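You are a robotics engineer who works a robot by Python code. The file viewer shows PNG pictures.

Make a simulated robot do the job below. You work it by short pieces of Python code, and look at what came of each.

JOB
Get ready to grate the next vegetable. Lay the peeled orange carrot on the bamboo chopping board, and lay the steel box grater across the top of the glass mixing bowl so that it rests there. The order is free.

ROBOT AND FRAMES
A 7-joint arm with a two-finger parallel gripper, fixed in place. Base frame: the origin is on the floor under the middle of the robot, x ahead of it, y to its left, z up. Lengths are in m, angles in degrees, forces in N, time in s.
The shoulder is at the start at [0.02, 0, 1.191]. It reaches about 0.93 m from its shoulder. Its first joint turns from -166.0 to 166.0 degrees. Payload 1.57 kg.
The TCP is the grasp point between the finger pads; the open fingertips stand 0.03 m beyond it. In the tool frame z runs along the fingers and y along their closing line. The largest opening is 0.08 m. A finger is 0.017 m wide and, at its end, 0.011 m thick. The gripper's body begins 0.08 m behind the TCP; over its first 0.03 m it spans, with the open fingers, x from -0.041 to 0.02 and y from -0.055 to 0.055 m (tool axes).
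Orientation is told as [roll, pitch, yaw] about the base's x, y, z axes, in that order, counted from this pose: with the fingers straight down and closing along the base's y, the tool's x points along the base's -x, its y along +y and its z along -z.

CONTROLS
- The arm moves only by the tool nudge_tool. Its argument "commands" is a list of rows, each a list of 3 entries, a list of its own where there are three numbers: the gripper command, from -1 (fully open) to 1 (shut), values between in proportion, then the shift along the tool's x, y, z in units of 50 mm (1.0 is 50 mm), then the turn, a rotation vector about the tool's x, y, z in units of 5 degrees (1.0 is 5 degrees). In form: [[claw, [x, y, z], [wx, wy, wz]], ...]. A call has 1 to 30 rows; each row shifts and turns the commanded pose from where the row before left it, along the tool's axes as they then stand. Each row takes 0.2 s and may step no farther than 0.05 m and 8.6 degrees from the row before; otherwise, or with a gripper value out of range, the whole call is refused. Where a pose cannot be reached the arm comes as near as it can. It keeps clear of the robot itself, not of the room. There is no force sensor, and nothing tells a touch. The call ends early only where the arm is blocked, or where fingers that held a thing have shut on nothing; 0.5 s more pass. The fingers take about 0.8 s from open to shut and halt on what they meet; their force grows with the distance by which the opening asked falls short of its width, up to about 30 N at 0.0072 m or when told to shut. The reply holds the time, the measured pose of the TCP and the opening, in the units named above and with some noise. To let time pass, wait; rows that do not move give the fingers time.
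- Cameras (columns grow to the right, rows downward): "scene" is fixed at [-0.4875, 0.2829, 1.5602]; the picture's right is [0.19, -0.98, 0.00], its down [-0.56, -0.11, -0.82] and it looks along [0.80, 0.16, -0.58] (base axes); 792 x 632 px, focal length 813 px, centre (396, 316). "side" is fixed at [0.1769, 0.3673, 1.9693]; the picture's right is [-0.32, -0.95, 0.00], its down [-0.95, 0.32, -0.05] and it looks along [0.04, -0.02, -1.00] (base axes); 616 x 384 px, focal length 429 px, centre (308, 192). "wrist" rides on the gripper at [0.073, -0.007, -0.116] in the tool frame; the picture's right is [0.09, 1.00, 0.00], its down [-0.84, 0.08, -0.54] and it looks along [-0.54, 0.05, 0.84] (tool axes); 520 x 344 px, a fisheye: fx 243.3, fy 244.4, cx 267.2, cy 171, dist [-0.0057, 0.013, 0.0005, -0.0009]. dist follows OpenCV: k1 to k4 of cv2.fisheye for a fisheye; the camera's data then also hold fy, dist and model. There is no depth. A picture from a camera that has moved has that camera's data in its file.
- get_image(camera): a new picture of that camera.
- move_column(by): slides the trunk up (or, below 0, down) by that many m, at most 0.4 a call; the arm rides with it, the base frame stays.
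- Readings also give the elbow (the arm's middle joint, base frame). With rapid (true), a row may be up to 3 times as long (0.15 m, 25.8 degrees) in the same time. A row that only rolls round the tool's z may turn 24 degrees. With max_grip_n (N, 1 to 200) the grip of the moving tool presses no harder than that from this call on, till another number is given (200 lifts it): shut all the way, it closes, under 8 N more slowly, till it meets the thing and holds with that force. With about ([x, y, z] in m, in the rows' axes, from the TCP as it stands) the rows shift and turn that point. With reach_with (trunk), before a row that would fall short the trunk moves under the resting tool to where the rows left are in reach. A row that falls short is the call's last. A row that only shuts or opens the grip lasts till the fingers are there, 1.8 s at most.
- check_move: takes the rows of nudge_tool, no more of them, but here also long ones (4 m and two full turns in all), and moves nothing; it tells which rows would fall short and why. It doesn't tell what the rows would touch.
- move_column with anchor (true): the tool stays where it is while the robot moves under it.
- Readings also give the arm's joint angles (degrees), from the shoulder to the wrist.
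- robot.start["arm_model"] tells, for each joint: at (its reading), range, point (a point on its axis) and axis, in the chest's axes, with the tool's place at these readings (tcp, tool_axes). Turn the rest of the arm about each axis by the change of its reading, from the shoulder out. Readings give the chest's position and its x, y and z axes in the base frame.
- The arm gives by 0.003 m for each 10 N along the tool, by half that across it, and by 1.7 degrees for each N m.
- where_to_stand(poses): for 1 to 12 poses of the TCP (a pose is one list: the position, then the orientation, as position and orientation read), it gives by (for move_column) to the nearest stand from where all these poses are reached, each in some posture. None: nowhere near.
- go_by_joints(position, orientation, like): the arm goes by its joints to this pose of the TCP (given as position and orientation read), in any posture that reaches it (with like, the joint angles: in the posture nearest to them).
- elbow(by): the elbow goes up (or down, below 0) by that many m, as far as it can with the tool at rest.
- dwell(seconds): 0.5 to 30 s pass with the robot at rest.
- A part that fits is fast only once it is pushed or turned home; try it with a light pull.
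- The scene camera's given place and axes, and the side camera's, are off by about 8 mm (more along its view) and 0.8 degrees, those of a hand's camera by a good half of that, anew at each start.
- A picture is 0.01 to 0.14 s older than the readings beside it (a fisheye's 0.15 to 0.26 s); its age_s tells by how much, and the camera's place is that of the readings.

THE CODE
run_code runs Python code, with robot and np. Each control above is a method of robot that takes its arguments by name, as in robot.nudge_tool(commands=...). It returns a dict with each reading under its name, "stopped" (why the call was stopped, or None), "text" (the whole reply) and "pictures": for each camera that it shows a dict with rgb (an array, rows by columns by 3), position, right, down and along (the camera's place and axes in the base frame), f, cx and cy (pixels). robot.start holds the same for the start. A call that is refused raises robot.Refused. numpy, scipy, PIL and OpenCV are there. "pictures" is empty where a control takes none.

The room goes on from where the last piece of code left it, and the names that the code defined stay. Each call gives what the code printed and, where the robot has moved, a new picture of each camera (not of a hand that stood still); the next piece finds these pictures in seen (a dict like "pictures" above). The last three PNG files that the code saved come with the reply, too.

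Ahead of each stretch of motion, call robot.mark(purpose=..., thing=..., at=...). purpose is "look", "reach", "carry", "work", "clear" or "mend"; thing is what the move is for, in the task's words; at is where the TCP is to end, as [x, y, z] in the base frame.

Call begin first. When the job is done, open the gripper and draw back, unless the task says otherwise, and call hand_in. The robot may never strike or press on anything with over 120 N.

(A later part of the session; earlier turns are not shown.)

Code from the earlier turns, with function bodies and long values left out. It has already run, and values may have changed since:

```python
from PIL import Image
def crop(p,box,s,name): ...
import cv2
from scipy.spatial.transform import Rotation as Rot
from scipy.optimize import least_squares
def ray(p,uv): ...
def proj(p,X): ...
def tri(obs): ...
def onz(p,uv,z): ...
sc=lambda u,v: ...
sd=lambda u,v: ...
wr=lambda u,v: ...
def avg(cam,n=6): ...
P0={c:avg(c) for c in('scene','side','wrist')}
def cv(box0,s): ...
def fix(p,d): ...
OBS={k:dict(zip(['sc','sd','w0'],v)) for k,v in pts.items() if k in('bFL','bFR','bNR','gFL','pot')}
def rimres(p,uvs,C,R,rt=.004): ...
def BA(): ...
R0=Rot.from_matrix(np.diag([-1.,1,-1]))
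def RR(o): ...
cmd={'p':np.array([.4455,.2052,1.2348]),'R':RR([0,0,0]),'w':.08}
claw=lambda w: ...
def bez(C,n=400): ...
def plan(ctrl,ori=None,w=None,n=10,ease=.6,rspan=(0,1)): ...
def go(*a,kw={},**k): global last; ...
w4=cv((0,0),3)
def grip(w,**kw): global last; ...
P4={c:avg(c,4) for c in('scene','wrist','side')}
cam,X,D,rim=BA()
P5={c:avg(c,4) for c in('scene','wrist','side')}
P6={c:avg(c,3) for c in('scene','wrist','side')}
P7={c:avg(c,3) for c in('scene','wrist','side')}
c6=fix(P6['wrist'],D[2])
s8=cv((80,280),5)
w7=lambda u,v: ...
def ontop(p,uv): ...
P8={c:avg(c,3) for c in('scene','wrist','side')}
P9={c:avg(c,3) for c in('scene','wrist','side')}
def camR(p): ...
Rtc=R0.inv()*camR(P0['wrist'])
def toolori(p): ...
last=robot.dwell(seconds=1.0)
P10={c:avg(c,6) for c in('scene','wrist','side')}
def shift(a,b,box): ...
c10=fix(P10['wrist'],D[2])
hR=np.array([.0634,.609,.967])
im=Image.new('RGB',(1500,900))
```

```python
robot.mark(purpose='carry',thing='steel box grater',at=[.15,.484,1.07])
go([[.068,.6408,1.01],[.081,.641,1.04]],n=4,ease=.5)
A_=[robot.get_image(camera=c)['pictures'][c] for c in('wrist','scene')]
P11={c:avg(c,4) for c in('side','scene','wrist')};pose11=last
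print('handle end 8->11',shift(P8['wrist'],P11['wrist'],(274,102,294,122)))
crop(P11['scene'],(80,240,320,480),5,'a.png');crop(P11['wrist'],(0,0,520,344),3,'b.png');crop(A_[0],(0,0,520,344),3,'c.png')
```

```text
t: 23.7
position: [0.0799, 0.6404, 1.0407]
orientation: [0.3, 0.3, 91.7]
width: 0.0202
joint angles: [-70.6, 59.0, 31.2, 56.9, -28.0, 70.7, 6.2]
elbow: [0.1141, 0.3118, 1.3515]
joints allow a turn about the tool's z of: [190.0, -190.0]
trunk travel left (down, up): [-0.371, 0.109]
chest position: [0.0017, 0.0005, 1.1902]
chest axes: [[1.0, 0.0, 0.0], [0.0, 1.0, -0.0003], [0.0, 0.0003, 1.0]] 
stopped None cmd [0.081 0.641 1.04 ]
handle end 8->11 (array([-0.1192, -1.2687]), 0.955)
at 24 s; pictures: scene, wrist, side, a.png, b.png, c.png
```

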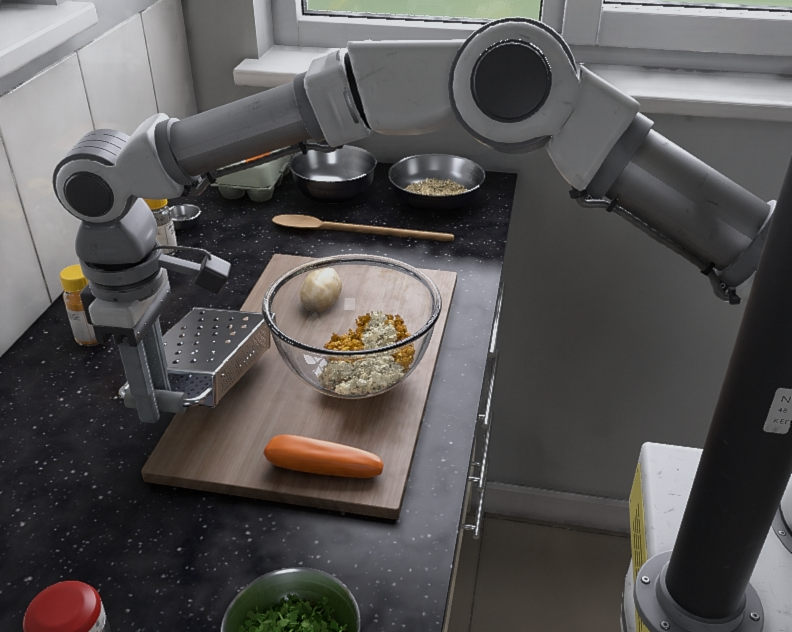

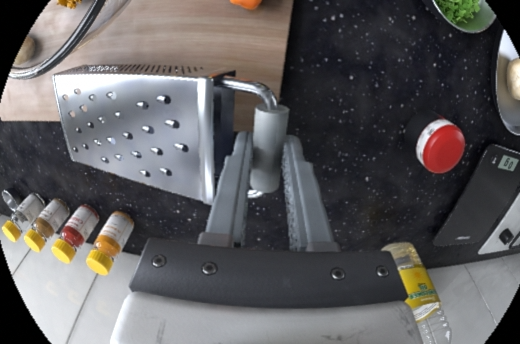

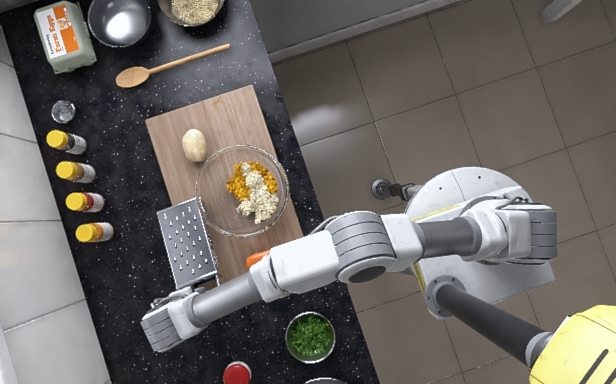

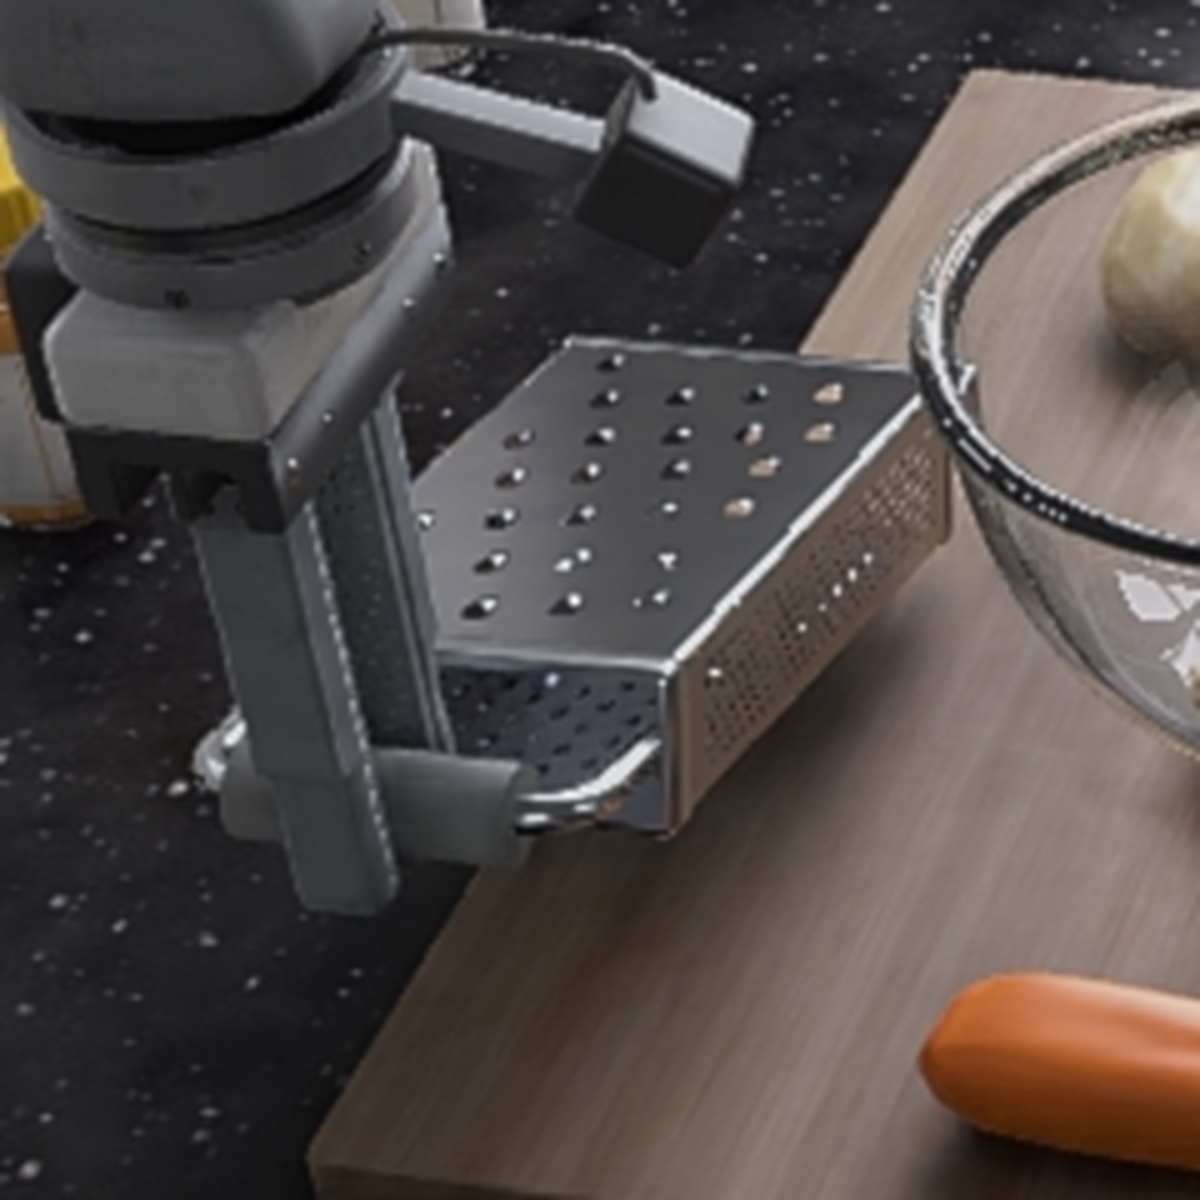

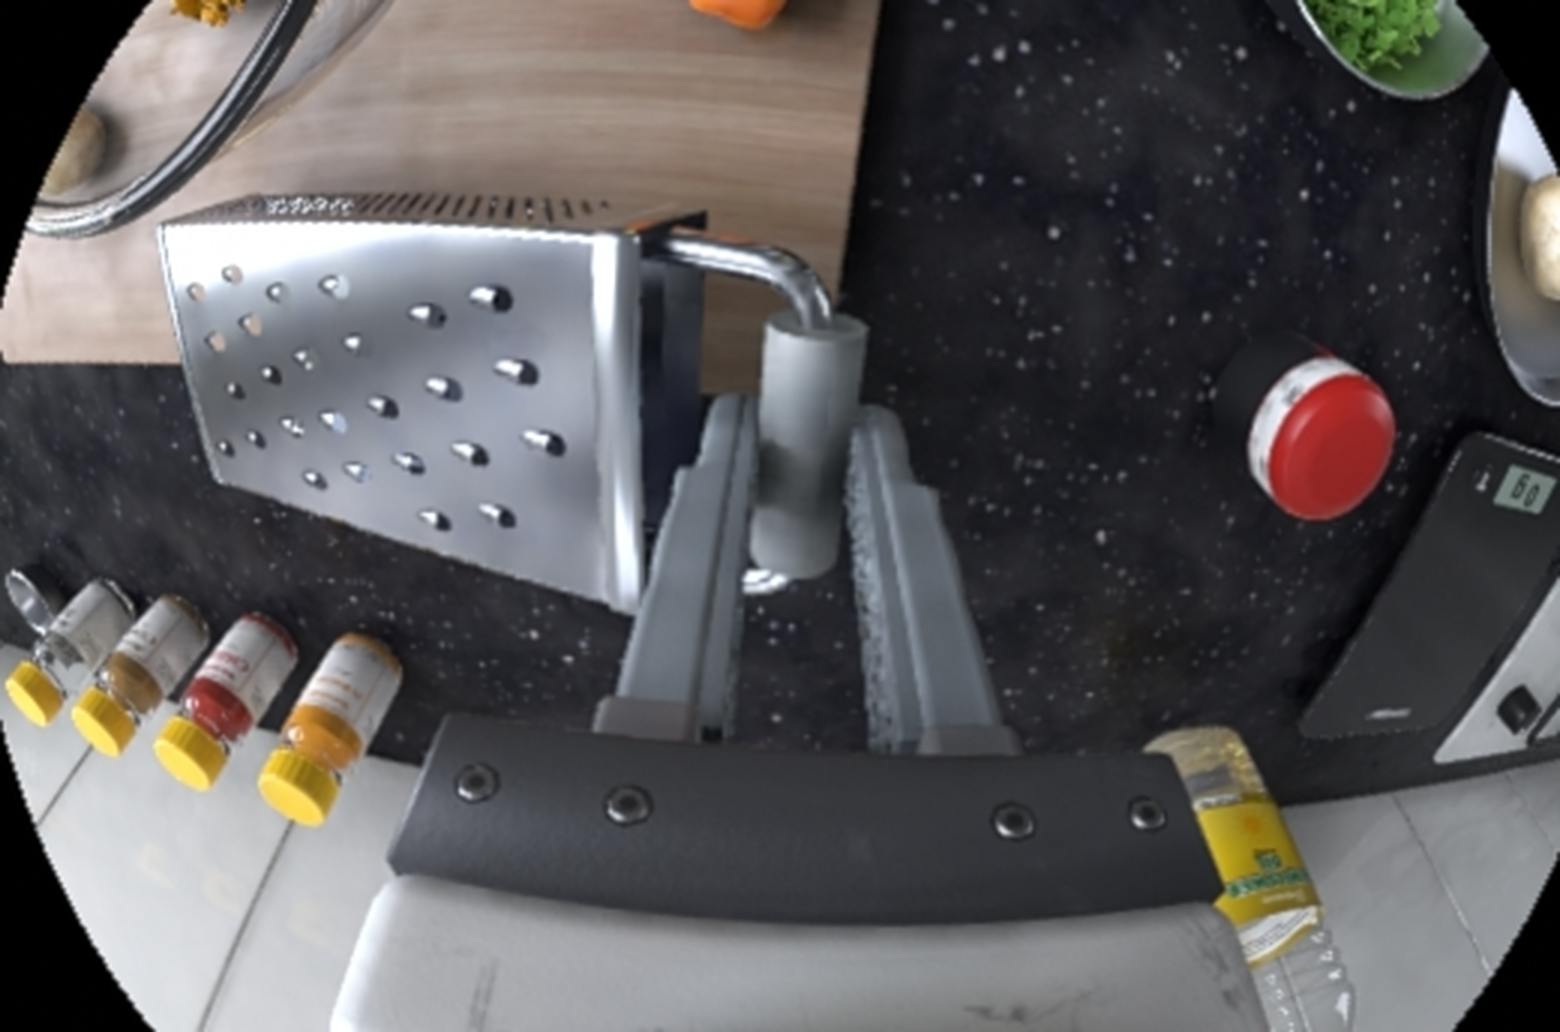

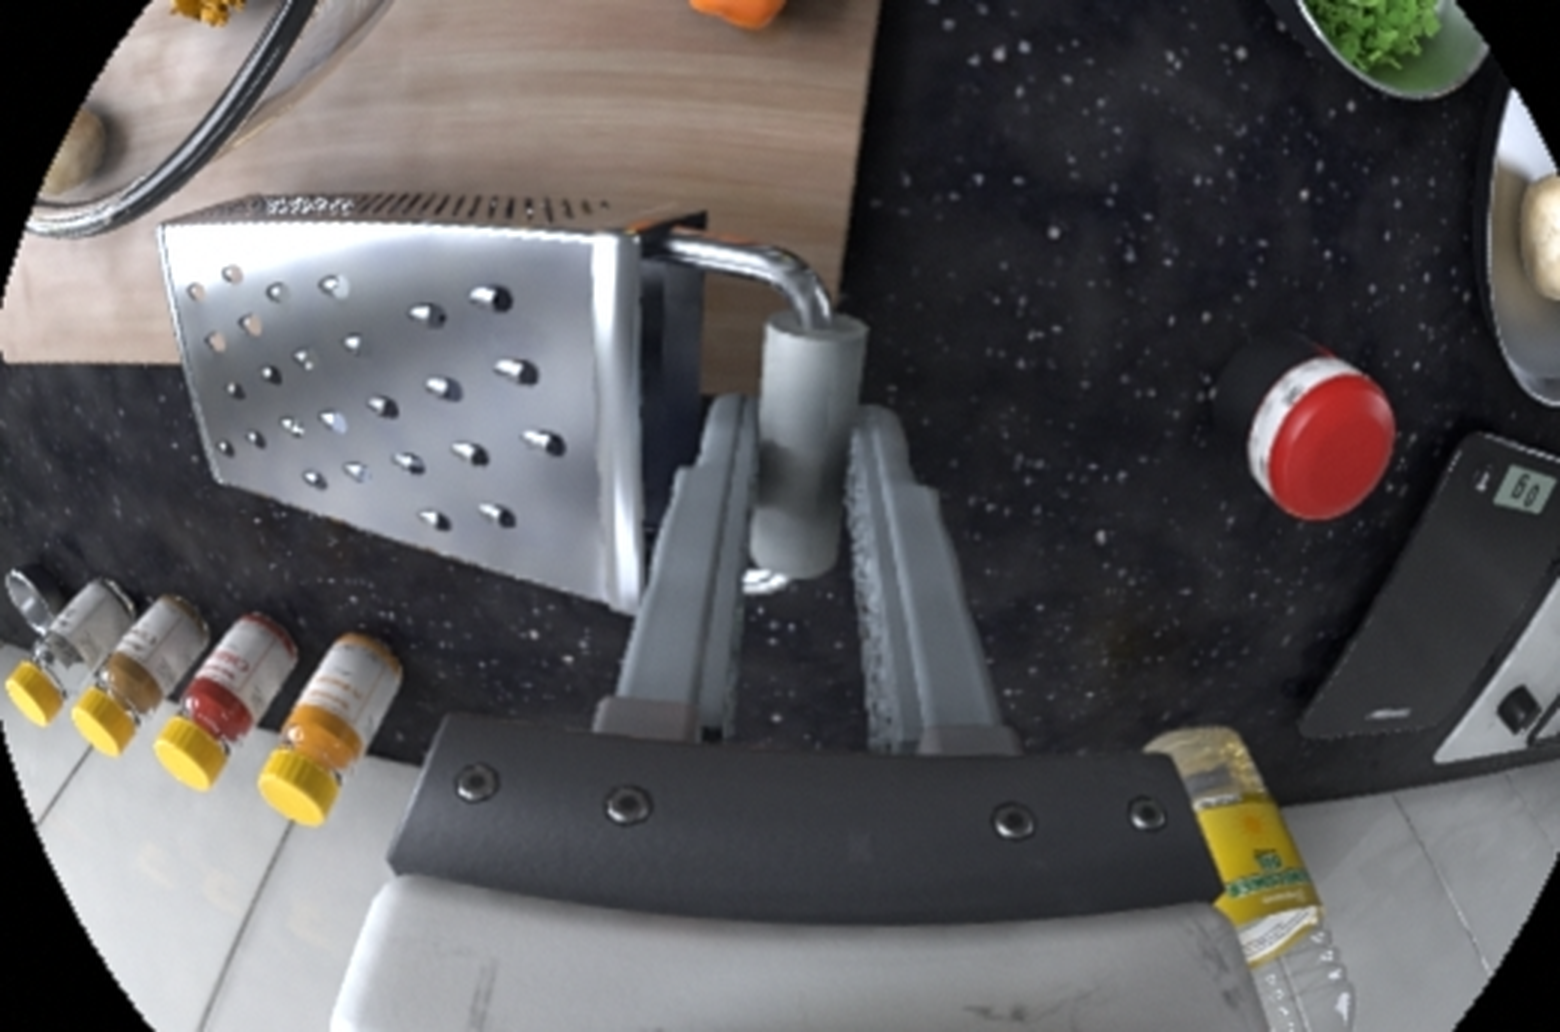

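```python
s9=cv((80,240),5);c11=fix(P11['wrist'],D[2])
print('gFL',tri([(cam['sc'],s9(570,339)),(c11,w4(217,484))]),'gNR',tri([(cam['sc'],s9(665,674)),(c11,w4(638,234))]),'gFRlow',tri([(cam['sc'],s9(949,538)),(c11,w4(252,194))]),'gNRlow',tri([(cam['sc'],s9(671,836)),(c11,w4(708,210))]))
def tilt(a,b):
    # turn of the grater about the handle between two wrist pictures (px shift of its face)
    return shift(a,b,(62,80,125,150))
Q1=avg('wrist',2);print('now',tilt(P11['wrist'],Q1))
last=robot.dwell(seconds=1.0);print(last['text'])
P12={c:avg(c,4) for c in('side','scene','wrist')};pose12=last
print('after 1 s',tilt(P11['wrist'],P12['wrist']),'handle',shift(P8['wrist'],P12['wrist'],(274,102,294,122)))
crop(P12['scene'],(80,240,320,480),5,'a.png');crop(P12['wrist'],(0,0,520,344),3,'b.png')
```

```text
gFL (array([0.296 , 0.694 , 0.9814]), [0.0009, 0.0009]) gNR (array([0.1181, 0.5923, 1.0302]), [0.0006, 0.0006]) gFRlow (array([0.2899, 0.5962, 0.9371]), [0.0003, 0.0003]) gNRlow (array([0.1089, 0.5925, 0.9944]), [0.0008, 0.0008])
now (array([-0.0044, -0.0514]), 0.998)
t: 24.7
position: [0.08, 0.6404, 1.0405]
orientation: [0.3, 0.3, 91.7]
width: 0.0202
joint angles: [-70.6, 59.1, 31.2, 56.9, -28.0, 70.6, 6.3]
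elbow: [0.1141, 0.3118, 1.3515]
trunk travel left (down, up): [-0.371, 0.109]
chest position: [0.0017, 0.0004, 1.1902]
chest axes: [[1.0, 0.0, 0.0], [0.0, 1.0, -0.0002], [0.0, 0.0002, 1.0]]
after 1 s (array([ 0.0028, -0.06  ]), 0.998) handle (array([-0.1993, -1.4311]), 0.961)
at 25 s; pictures: scene, wrist, side, a.png, b.png
```

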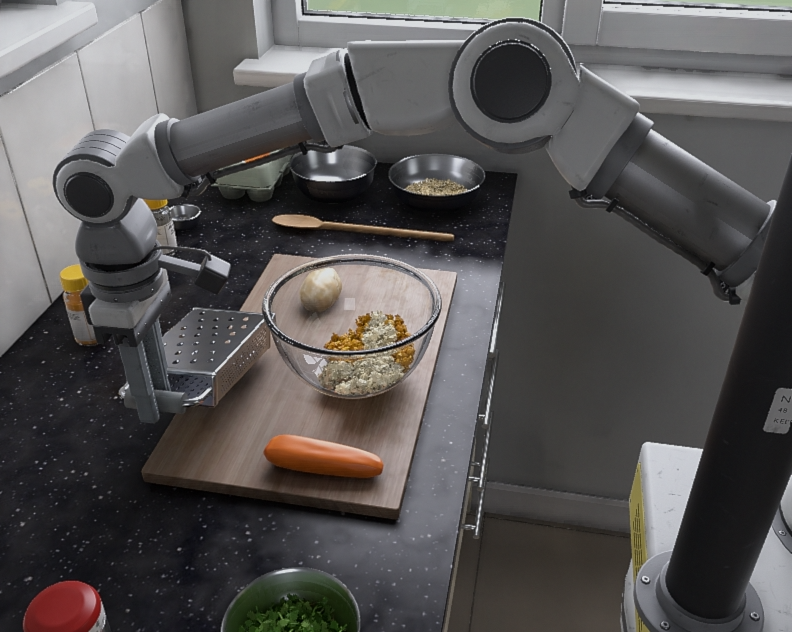

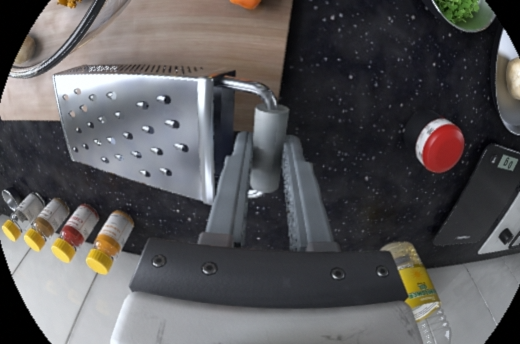

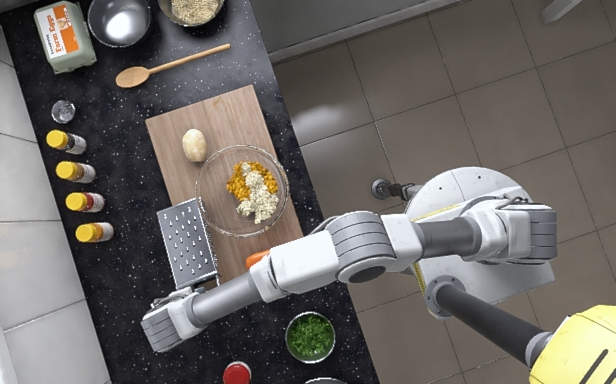

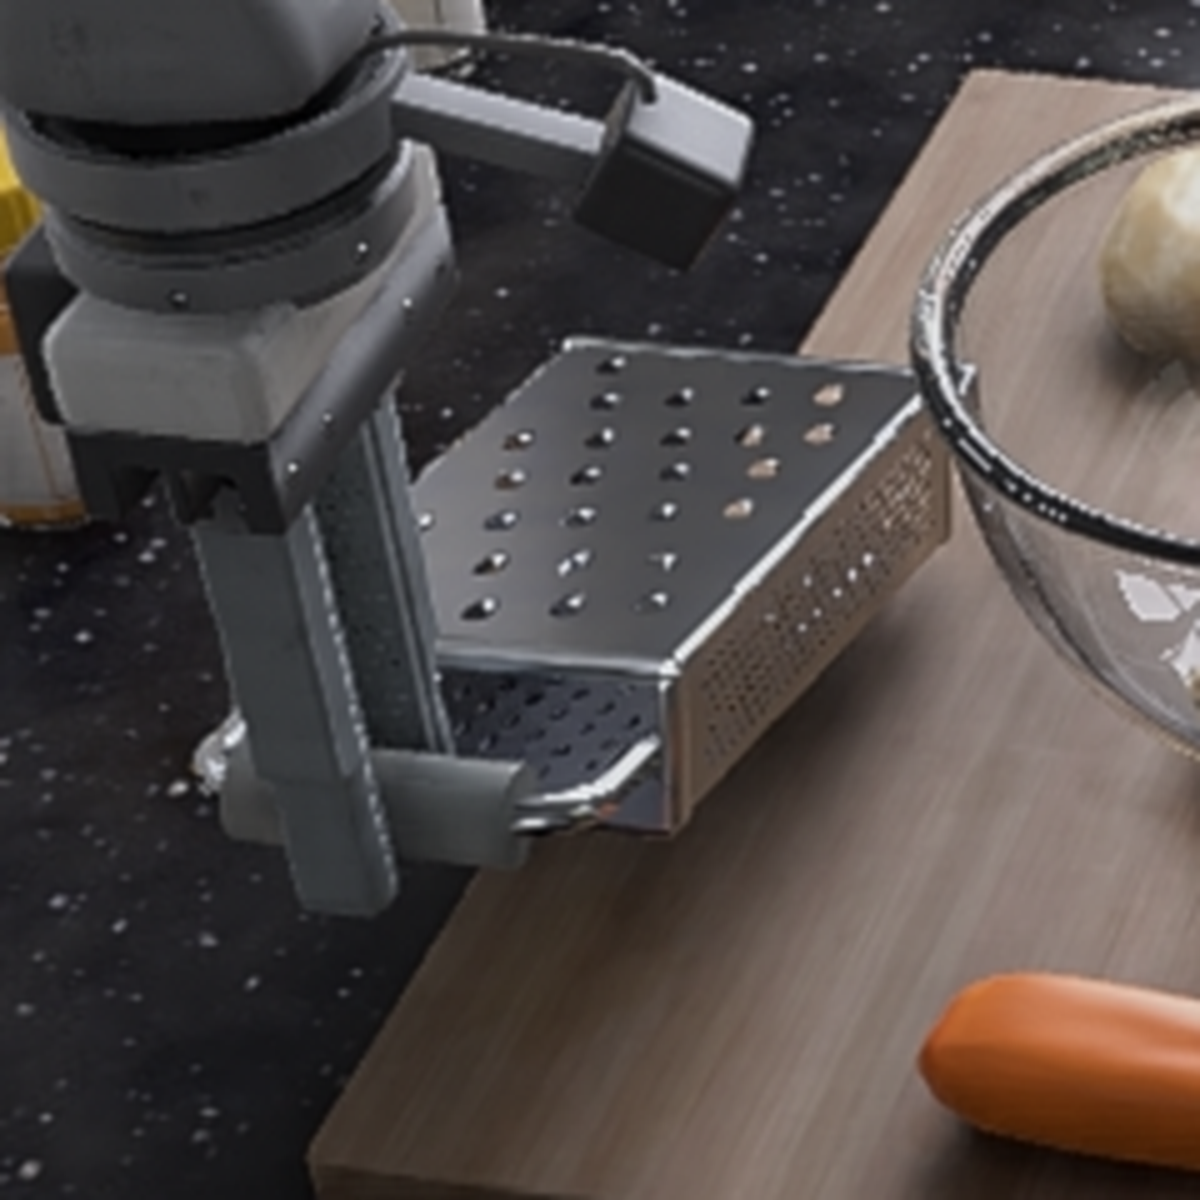

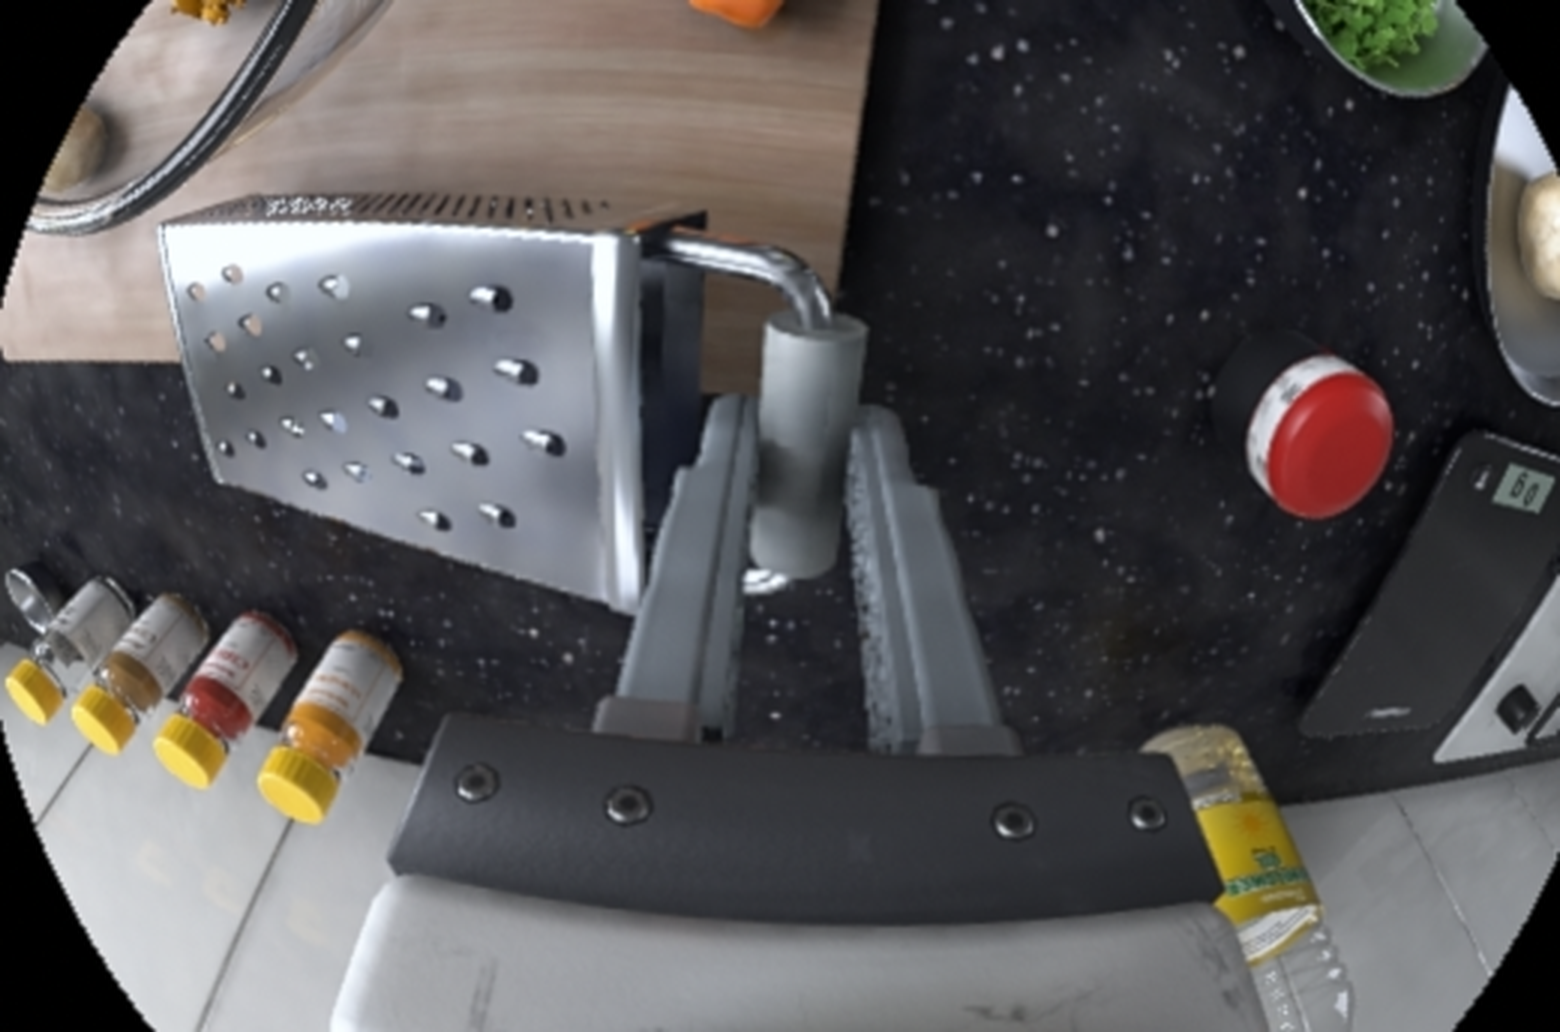

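```python
def gmodel(g):
    h,L,wn,wf,tn,tf,hl=g
    M={'hR':[0,-hl,0],'hC':[0,0,0]}
    for a,x,w,t in(('N',h,wn,tn),('F',h+L,wf,tf)):
        for b,sy in(('L',1),('R',-1)):
            M[a+b]=[x,sy*w,t];M[a+b+'low']=[x,sy*w,-t]
    return {k:np.array(v) for k,v in M.items()}
c5=fix(P5['wrist'],D[2]);c8=fix(P8['wrist'],D[2]);c12=fix(P12['wrist'],D[2])
GO=[[('FL',cam[v],uv) for v,uv in OBS['gFL'].items() if v!='w3']+[('FR',cam[v],uv) for v,uv in OBS['gFR'].items() if v=='sd']+[('NL',cam[v],uv) for v,uv in OBS['gNL'].items()]+[('NR',cam[v],uv) for v,uv in OBS['gNR'].items()]+[('NRlow',cam[v],uv) for v,uv in OBS['gNRlow'].items()]+[('hR',cam[v],uv) for v,uv in OBS['hR'].items()]+[('hC',cam[v],uv) for v,uv in OBS['handle'].items()]+[('FL',c5,w4(103,597)),('NR',c5,w4(645,254)),('hR',c5,w4(816,333))],
 [('hR',cam['sc'],s8(548,958)),('hR',c6,w4(817,287)),('NR',cam['sc'],s8(683,800)),('NR',c6,w4(677,210)),('FR',c6,w4(64,226)),('FL',c6,w4(138,516)),('FL',cam['sc'],s8(582,205)),('FRlow',cam['sc'],s8(975,390)),('NRlow',cam['sc'],s8(700,914)),('FL',c8,w4(96,597)),('NR',c8,w4(642,251)),('hR',c8,w4(816,329))],
 [('FR',cam['sc'],s8(936,238)),('FRlow',cam['sc'],s8(947,390)),('FR',c10,w4(51,265)),('NR',cam['sc'],s8(665,718)),('NR',c10,w4(641,246)),('NRlow',cam['sc'],s8(678,846)),('hR',c10,w4(816,329)),('hR',cam['sc'],s8(524,873)),('FL',c10,w4(138,552))],
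 [('FL',cam['sc'],s9(568,339)),('FL',c12,w4(217,484)),('NR',cam['sc'],s9(665,676)),('NR',c12,w4(638,234)),('FRlow',cam['sc'],s9(949,539)),('FRlow',c12,w4(252,194)),('FR',c12,w4(158,224)),('NRlow',cam['sc'],s9(671,836)),('NRlow',c12,w4(708,210)),('hR',c12,w4(816,324)),('hR',cam['sc'],s9(518,815))]]
def place(ps,v): return Rot.from_rotvec(ps[3:]).apply(v)+ps[:3]
def f(x):
    M=gmodel(x[:7]);r=[]
    for ps,O in zip(x[7:].reshape(-1,6),GO):
        for k,c,uv in O:r+=list(proj(c,place(ps,M[k]))[0]-uv)
    return np.array(r)
x0=np.r_[.033,.19,.047,.052,.017,.023,.03,[.068,.631,.942,0,-.03,-.03],[.064,.64,.942,0,-.03,0],[.063,.64,.967,0,.08,.03],[.08,.64,1.022,0,.28,.03]]
s=least_squares(f,x0,loss='soft_l1',f_scale=.7,x_scale=.01);G=s.x[:7];GM=gmodel(G);GP=s.x[7:].reshape(-1,6)
print(G,.7*np.sqrt(np.diag(np.linalg.inv(s.jac.T@s.jac)))[:7],np.sqrt(np.mean(s.fun**2)))
for ps in GP:print(ps[:3],Rot.from_rotvec(ps[3:]).as_euler('xyz',degrees=True),place(ps,GM['FRlow']),place(ps,GM['FLlow']),place(ps,GM['NRlow']))
print(rim)
rows,new=plan([[.081,.641,1.175]],[0,0,93],n=15,ease=.8,rspan=(0,.3));print(robot.check_move(commands=rows)['text'])
```

```text
[0.0329 0.1889 0.0471 0.0498 0.0169 0.0216 0.0286] [0.0003 0.0011 0.0005 0.0003 0.0003 0.0004 0.0005] 0.6491543687881425
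[0.0676 0.6302 0.9421] [-0.2496 -1.1744 -1.9907] [0.2879 0.5726 0.9253] [0.2914 0.6722 0.9248] [0.0992 0.5819 0.926 ]
[0.0634 0.6373 0.9434] [ 0.6851 -0.932   0.3491] [0.2859 0.589  0.9249] [0.2852 0.6887 0.9261] [0.0969 0.5906 0.9265]
[0.063  0.6382 0.9671] [0.4243 5.0832 1.8554] [0.2835 0.5956 0.9256] [0.2803 0.6953 0.9264] [0.0957 0.5923 0.947 ]
[0.0806 0.6389 1.0211] [ 0.2834 16.3493  1.8698] [0.2888 0.596  0.9377] [0.2857 0.6956 0.9382] [0.1088 0.5928 0.9954]
[0.277  0.4838 1.0303 0.0992]
every row is in reach
at 25 s; pictures: scene, wrist, side
```

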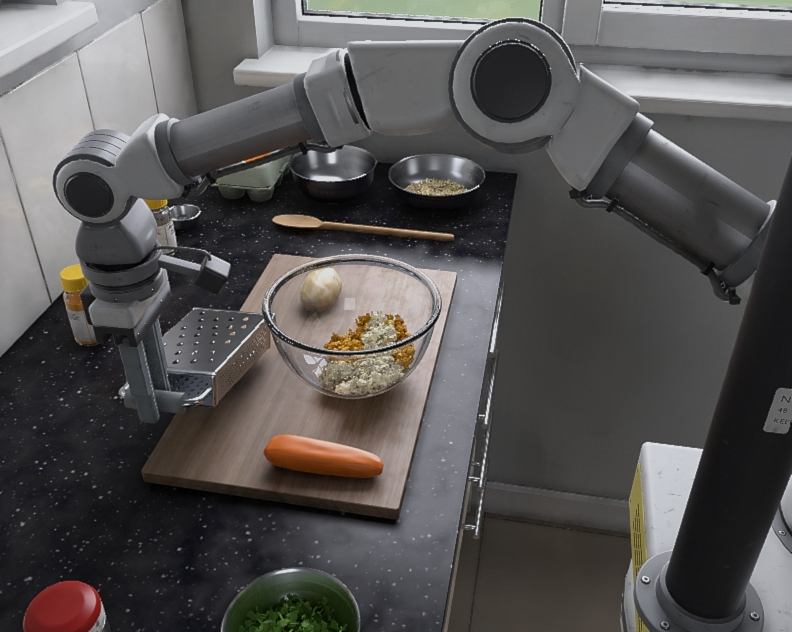

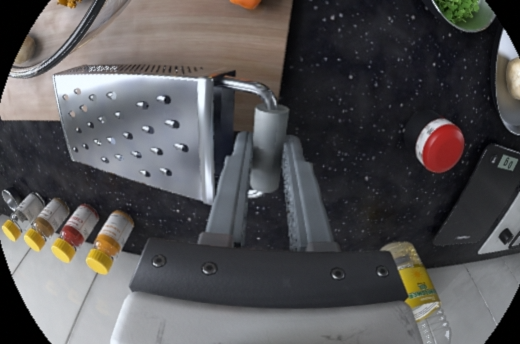

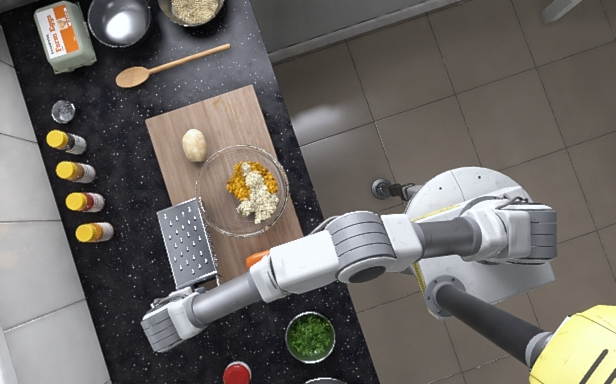

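```python
robot.mark(purpose='carry',thing='steel box grater',at=[.15,.48,1.07])
go([[.081,.641,1.17]],[0,0,92.8],n=14,ease=.9,rspan=(0,.4))
P13={c:avg(c,3) for c in('side','scene','wrist')};pose13=last
try: print('face',tilt(P12['wrist'],P13['wrist']),'handle',shift(P8['wrist'],P13['wrist'],(274,102,294,122)))
except Exception as e: print(e)
crop(P13['scene'],(40,170,340,410),5,'a.png');crop(P13['wrist'],(0,0,520,344),3,'b.png')
```

```text
t: 27.9
position: [0.0801, 0.6395, 1.1706]
orientation: [0.0, 0.0, 92.6]
width: 0.0202
joint angles: [-72.9, 53.7, 32.2, 43.9, -25.6, 87.3, 2.0]
elbow: [0.0935, 0.2997, 1.3805]
joints allow a turn about the tool's z of: [180.0, -180.0]
trunk travel left (down, up): [-0.371, 0.109]
chest position: [0.0017, 0.0004, 1.1902]
chest axes: [[1.0, 0.0, 0.0], [0.0, 1.0, -0.0001], [0.0, 0.0001, 1.0]] 
stopped None cmd [0.081 0.641 1.17 ]
face (array([ 4.6769, -3.163 ]), 0.932) handle (array([-0.1518, -1.6564]), 0.95)
at 28 s; pictures: scene, wrist, side, a.png, b.png
```

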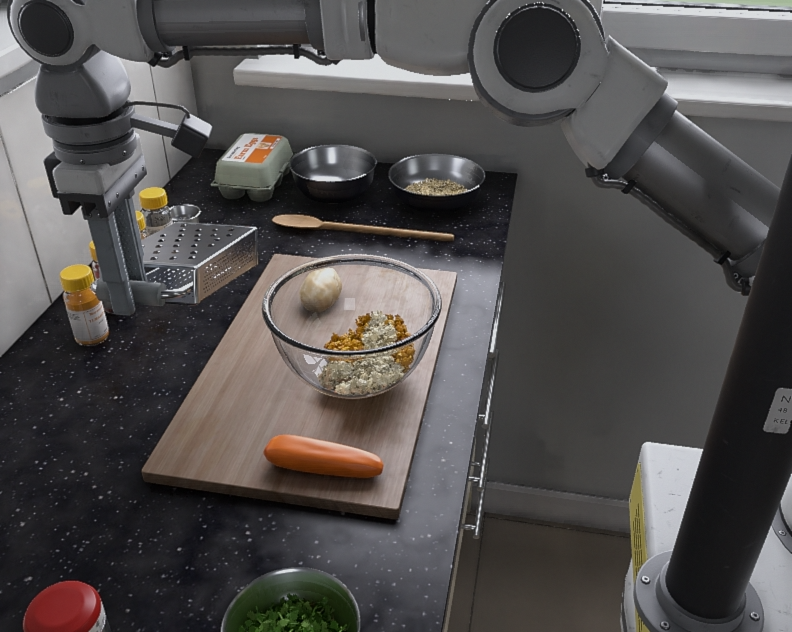

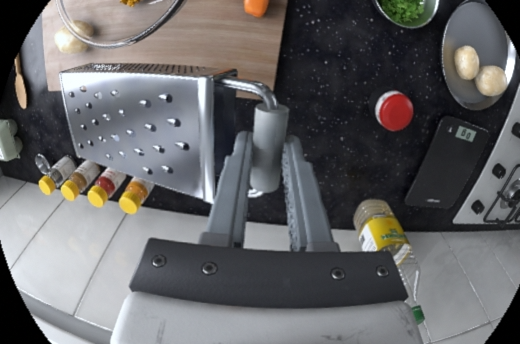

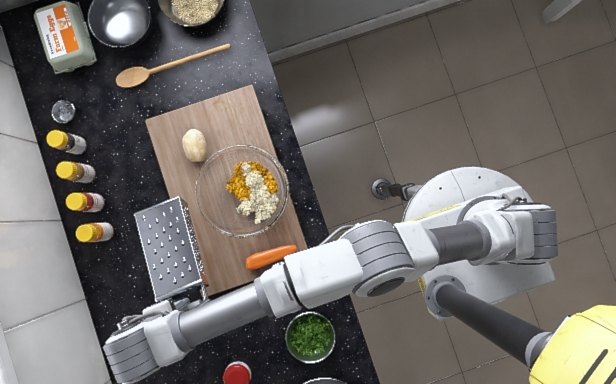

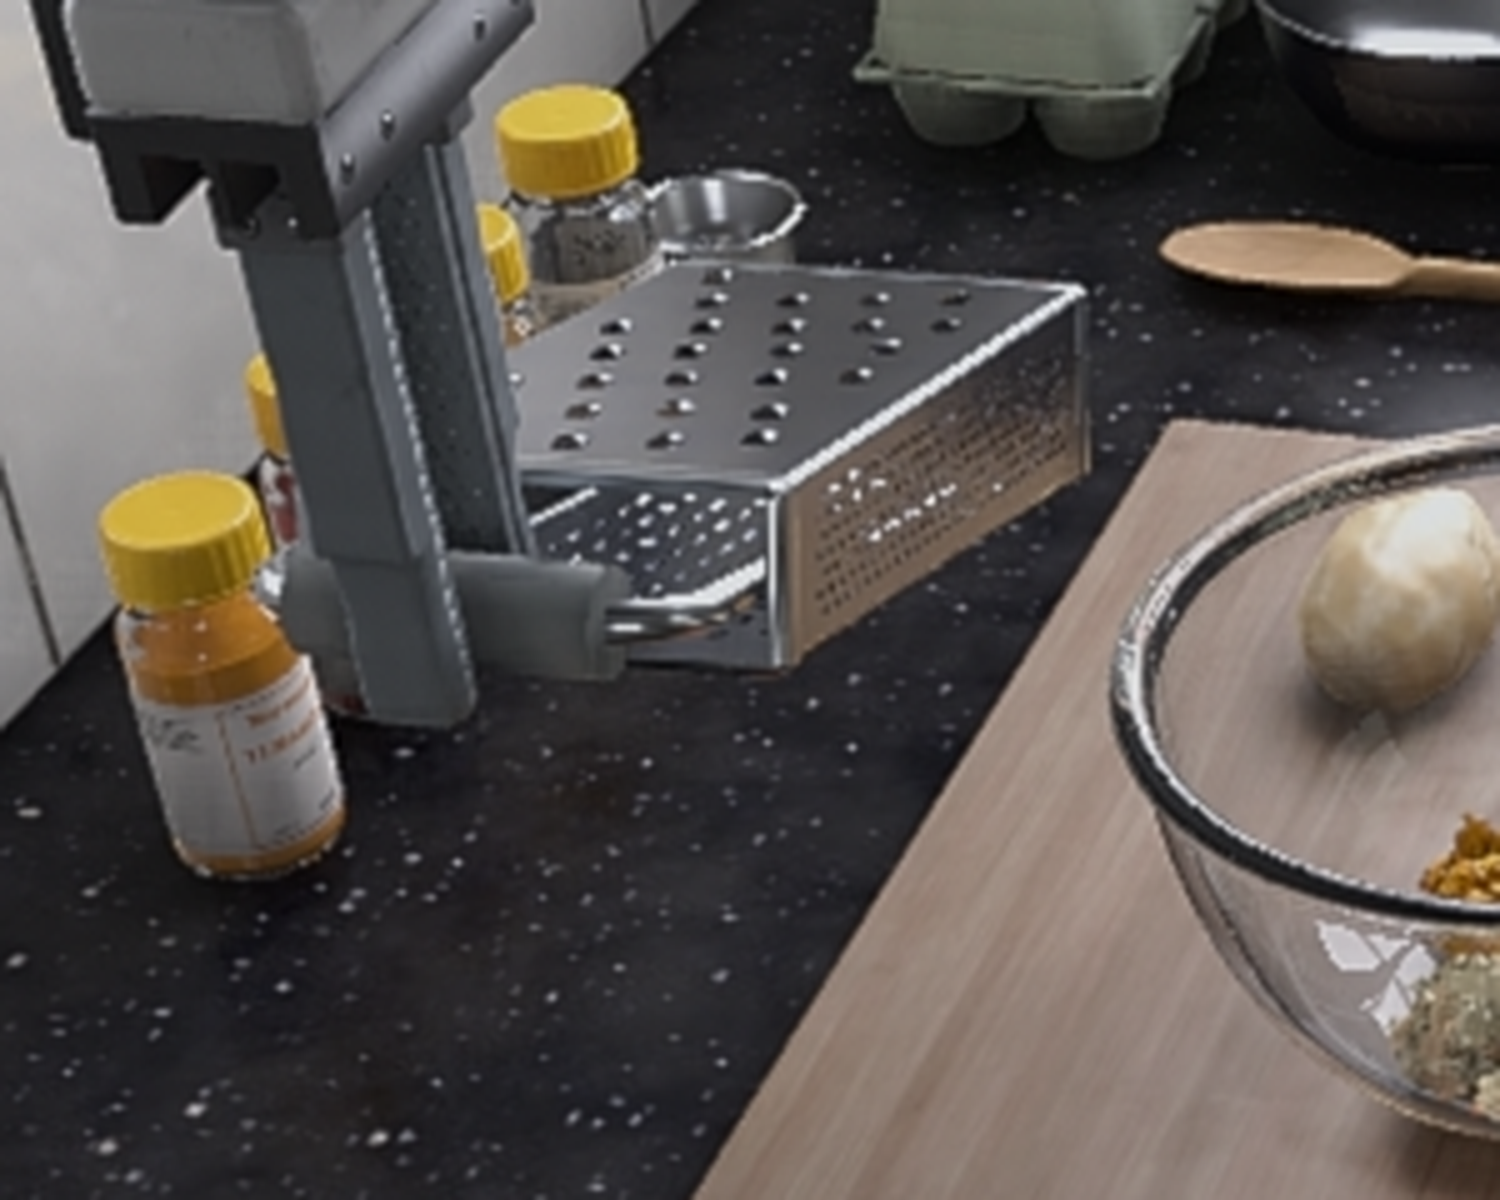

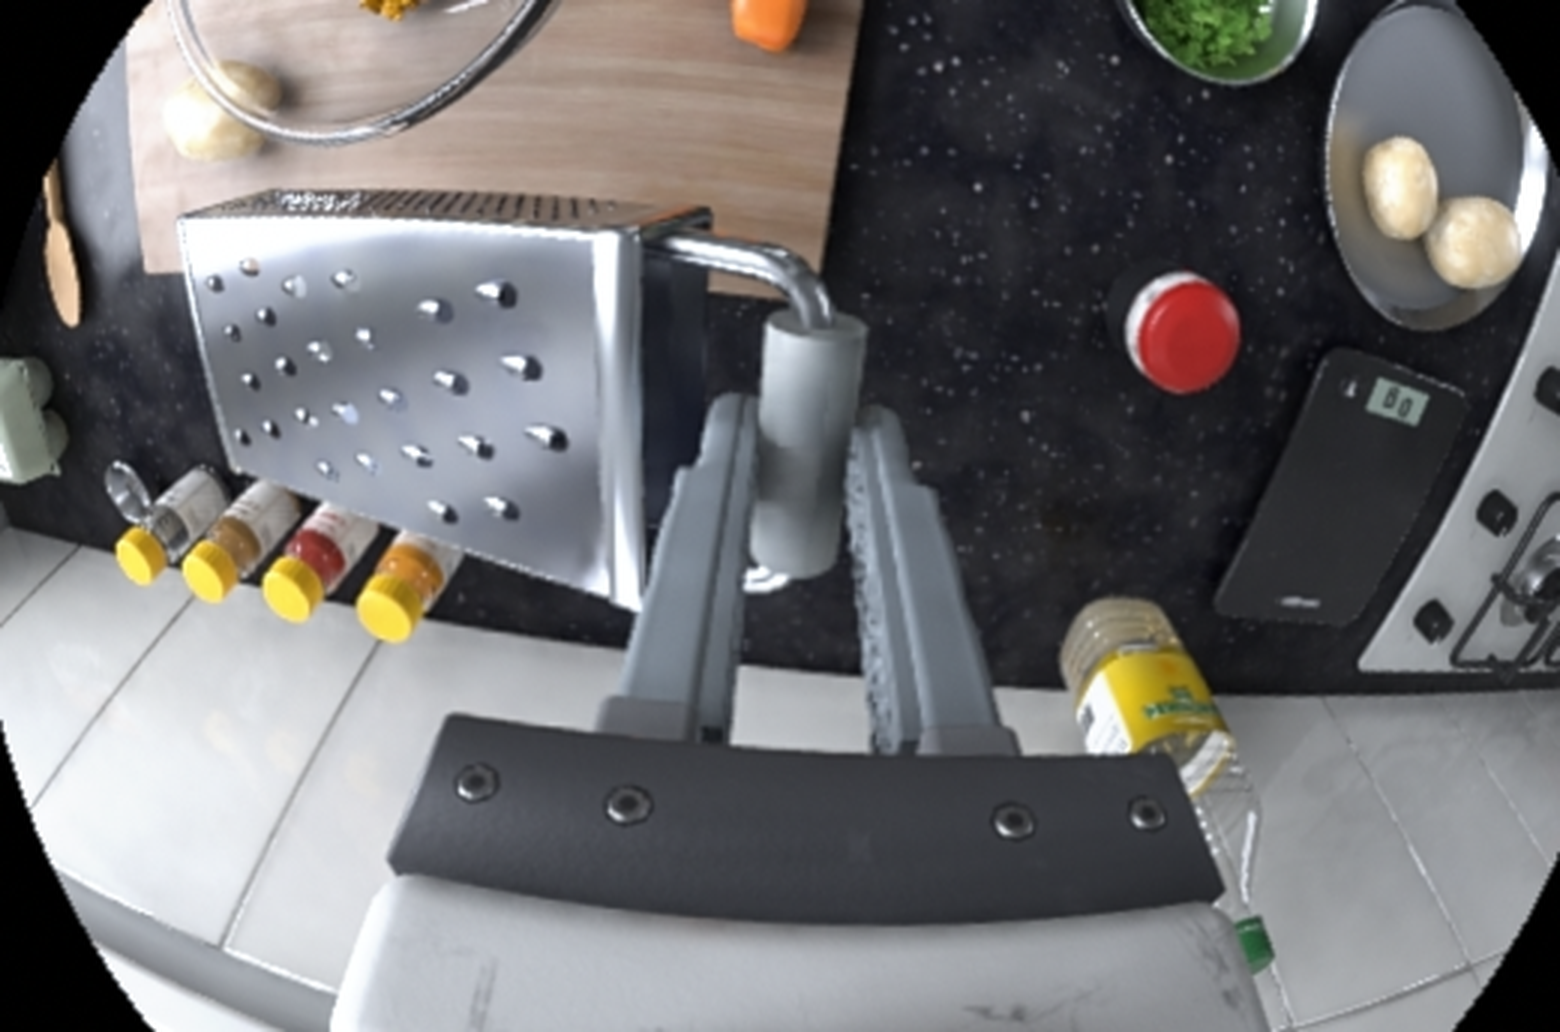

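```python
def fitpose(O,p0):
    s=least_squares(lambda ps:np.ravel([proj(c,place(ps,GM[k]))[0]-uv for k,c,uv in O]),p0,loss='soft_l1',f_scale=.7,x_scale=.01)
    ps=s.x;fe=place(ps,(GM['FRlow']+GM['FLlow'])/2);ne=place(ps,(GM['NRlow']+GM['NLlow'])/2)
    print('handle',ps[:3],'rpy',Rot.from_rotvec(ps[3:]).as_euler('xyz',degrees=True),'rms',np.sqrt(np.mean(s.fun**2)).round(2),'\nfar edge',fe,fe-rim[:3],'near edge',ne,ne-rim[:3]);return ps,fe,ne
s10=cv((40,170),5);c13=fix(P13['wrist'],D[2])
ps13,fe,ne=fitpose([('FR',cam['sc'],s10(1087,287)),('FRlow',cam['sc'],s10(1090,472)),('NR',cam['sc'],s10(775,492)),('NRlow',cam['sc'],s10(783,670)),('hR',cam['sc'],s10(610,622)),
 ('FR',c13,w4(177,217)),('FRlow',c13,w4(273,189)),('FL',c13,w4(234,471)),('NR',c13,w4(638,232)),('NRlow',c13,w4(712,207)),('hR',c13,w4(816,323))],GP[3]+[0,0,.13,0,0,0])
print(rimres(c13,[w4(*a) for a in[(170,20),(200,90),(260,134),(330,145),(420,122),(490,75),(550,10)]],rim[:3],rim[3]))
print(RR(pose13['orientation']).inv().apply(ps13[:3]-pose13['position']))
```

```text
handle [0.0806 0.6392 1.1498] rpy [-0.1476 18.0936  2.8596] rms 0.73 
far edge [0.2845 0.6493 1.0604] [0.0075 0.1655 0.0301] near edge [0.1066 0.6404 1.1235] [-0.1704  0.1566  0.0932]
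[np.float64(-0.6049470863088116), np.float64(0.9162335441053195), np.float64(0.690855194126596), np.float64(0.5316776821570514), np.float64(1.5215798536471186), np.float64(2.2905004688892308), np.float64(3.3017278525827005)]
[ 0.0004 -0.0005  0.0208]
at 28 s; pictures: none, as the robot has not moved
```

```python
robot.mark(purpose='carry',thing='steel box grater',at=[.144,.484,1.071])
go([[.125,.56,1.172],[.168,.485,1.161]],[0,0,90],n=16,ease=.9)
P14={c:avg(c,4) for c in('side','scene','wrist')};pose14=last
try: print('face',tilt(P13['wrist'],P14['wrist']),'handle',shift(P8['wrist'],P14['wrist'],(274,102,294,122)))
except Exception as e: print(e)
crop(P14['scene'],(230,170,470,410),5,'a.png');crop(P14['wrist'],(0,0,320,250),5,'b.png');crop(P14['side'],(160,115,310,285),7,'c.png')
```

```text
t: 31.3
position: [0.1663, 0.4851, 1.1612]
orientation: [-0.1, 0.2, 90.1]
width: 0.0202
joint angles: [-46.5, 29.6, 37.4, 90.0, -19.1, 67.0, -2.3]
elbow: [0.1472, 0.1611, 1.4891]
joints allow a turn about the tool's z of: [190.0, -200.0]
trunk travel left (down, up): [-0.371, 0.109]
chest position: [0.0018, 0.0003, 1.1899]
chest axes: [[1.0, 0.0, -0.0001], [0.0, 1.0, -0.0001], [0.0001, 0.0001, 1.0]] 
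stopped None cmd [0.168 0.485 1.161]
OpenCV(4.12.0) /io/opencv/modules/video/src/ecc.cpp:589: error: (-7:Iterations do not converge) The algorithm stopped before its convergence. The correlation is going to be minimized. Images may be uncorrelated or non-overlapped in function 'findTransformECC'
at 31 s; pictures: scene, wrist, side, a.png, b.png, c.png
```

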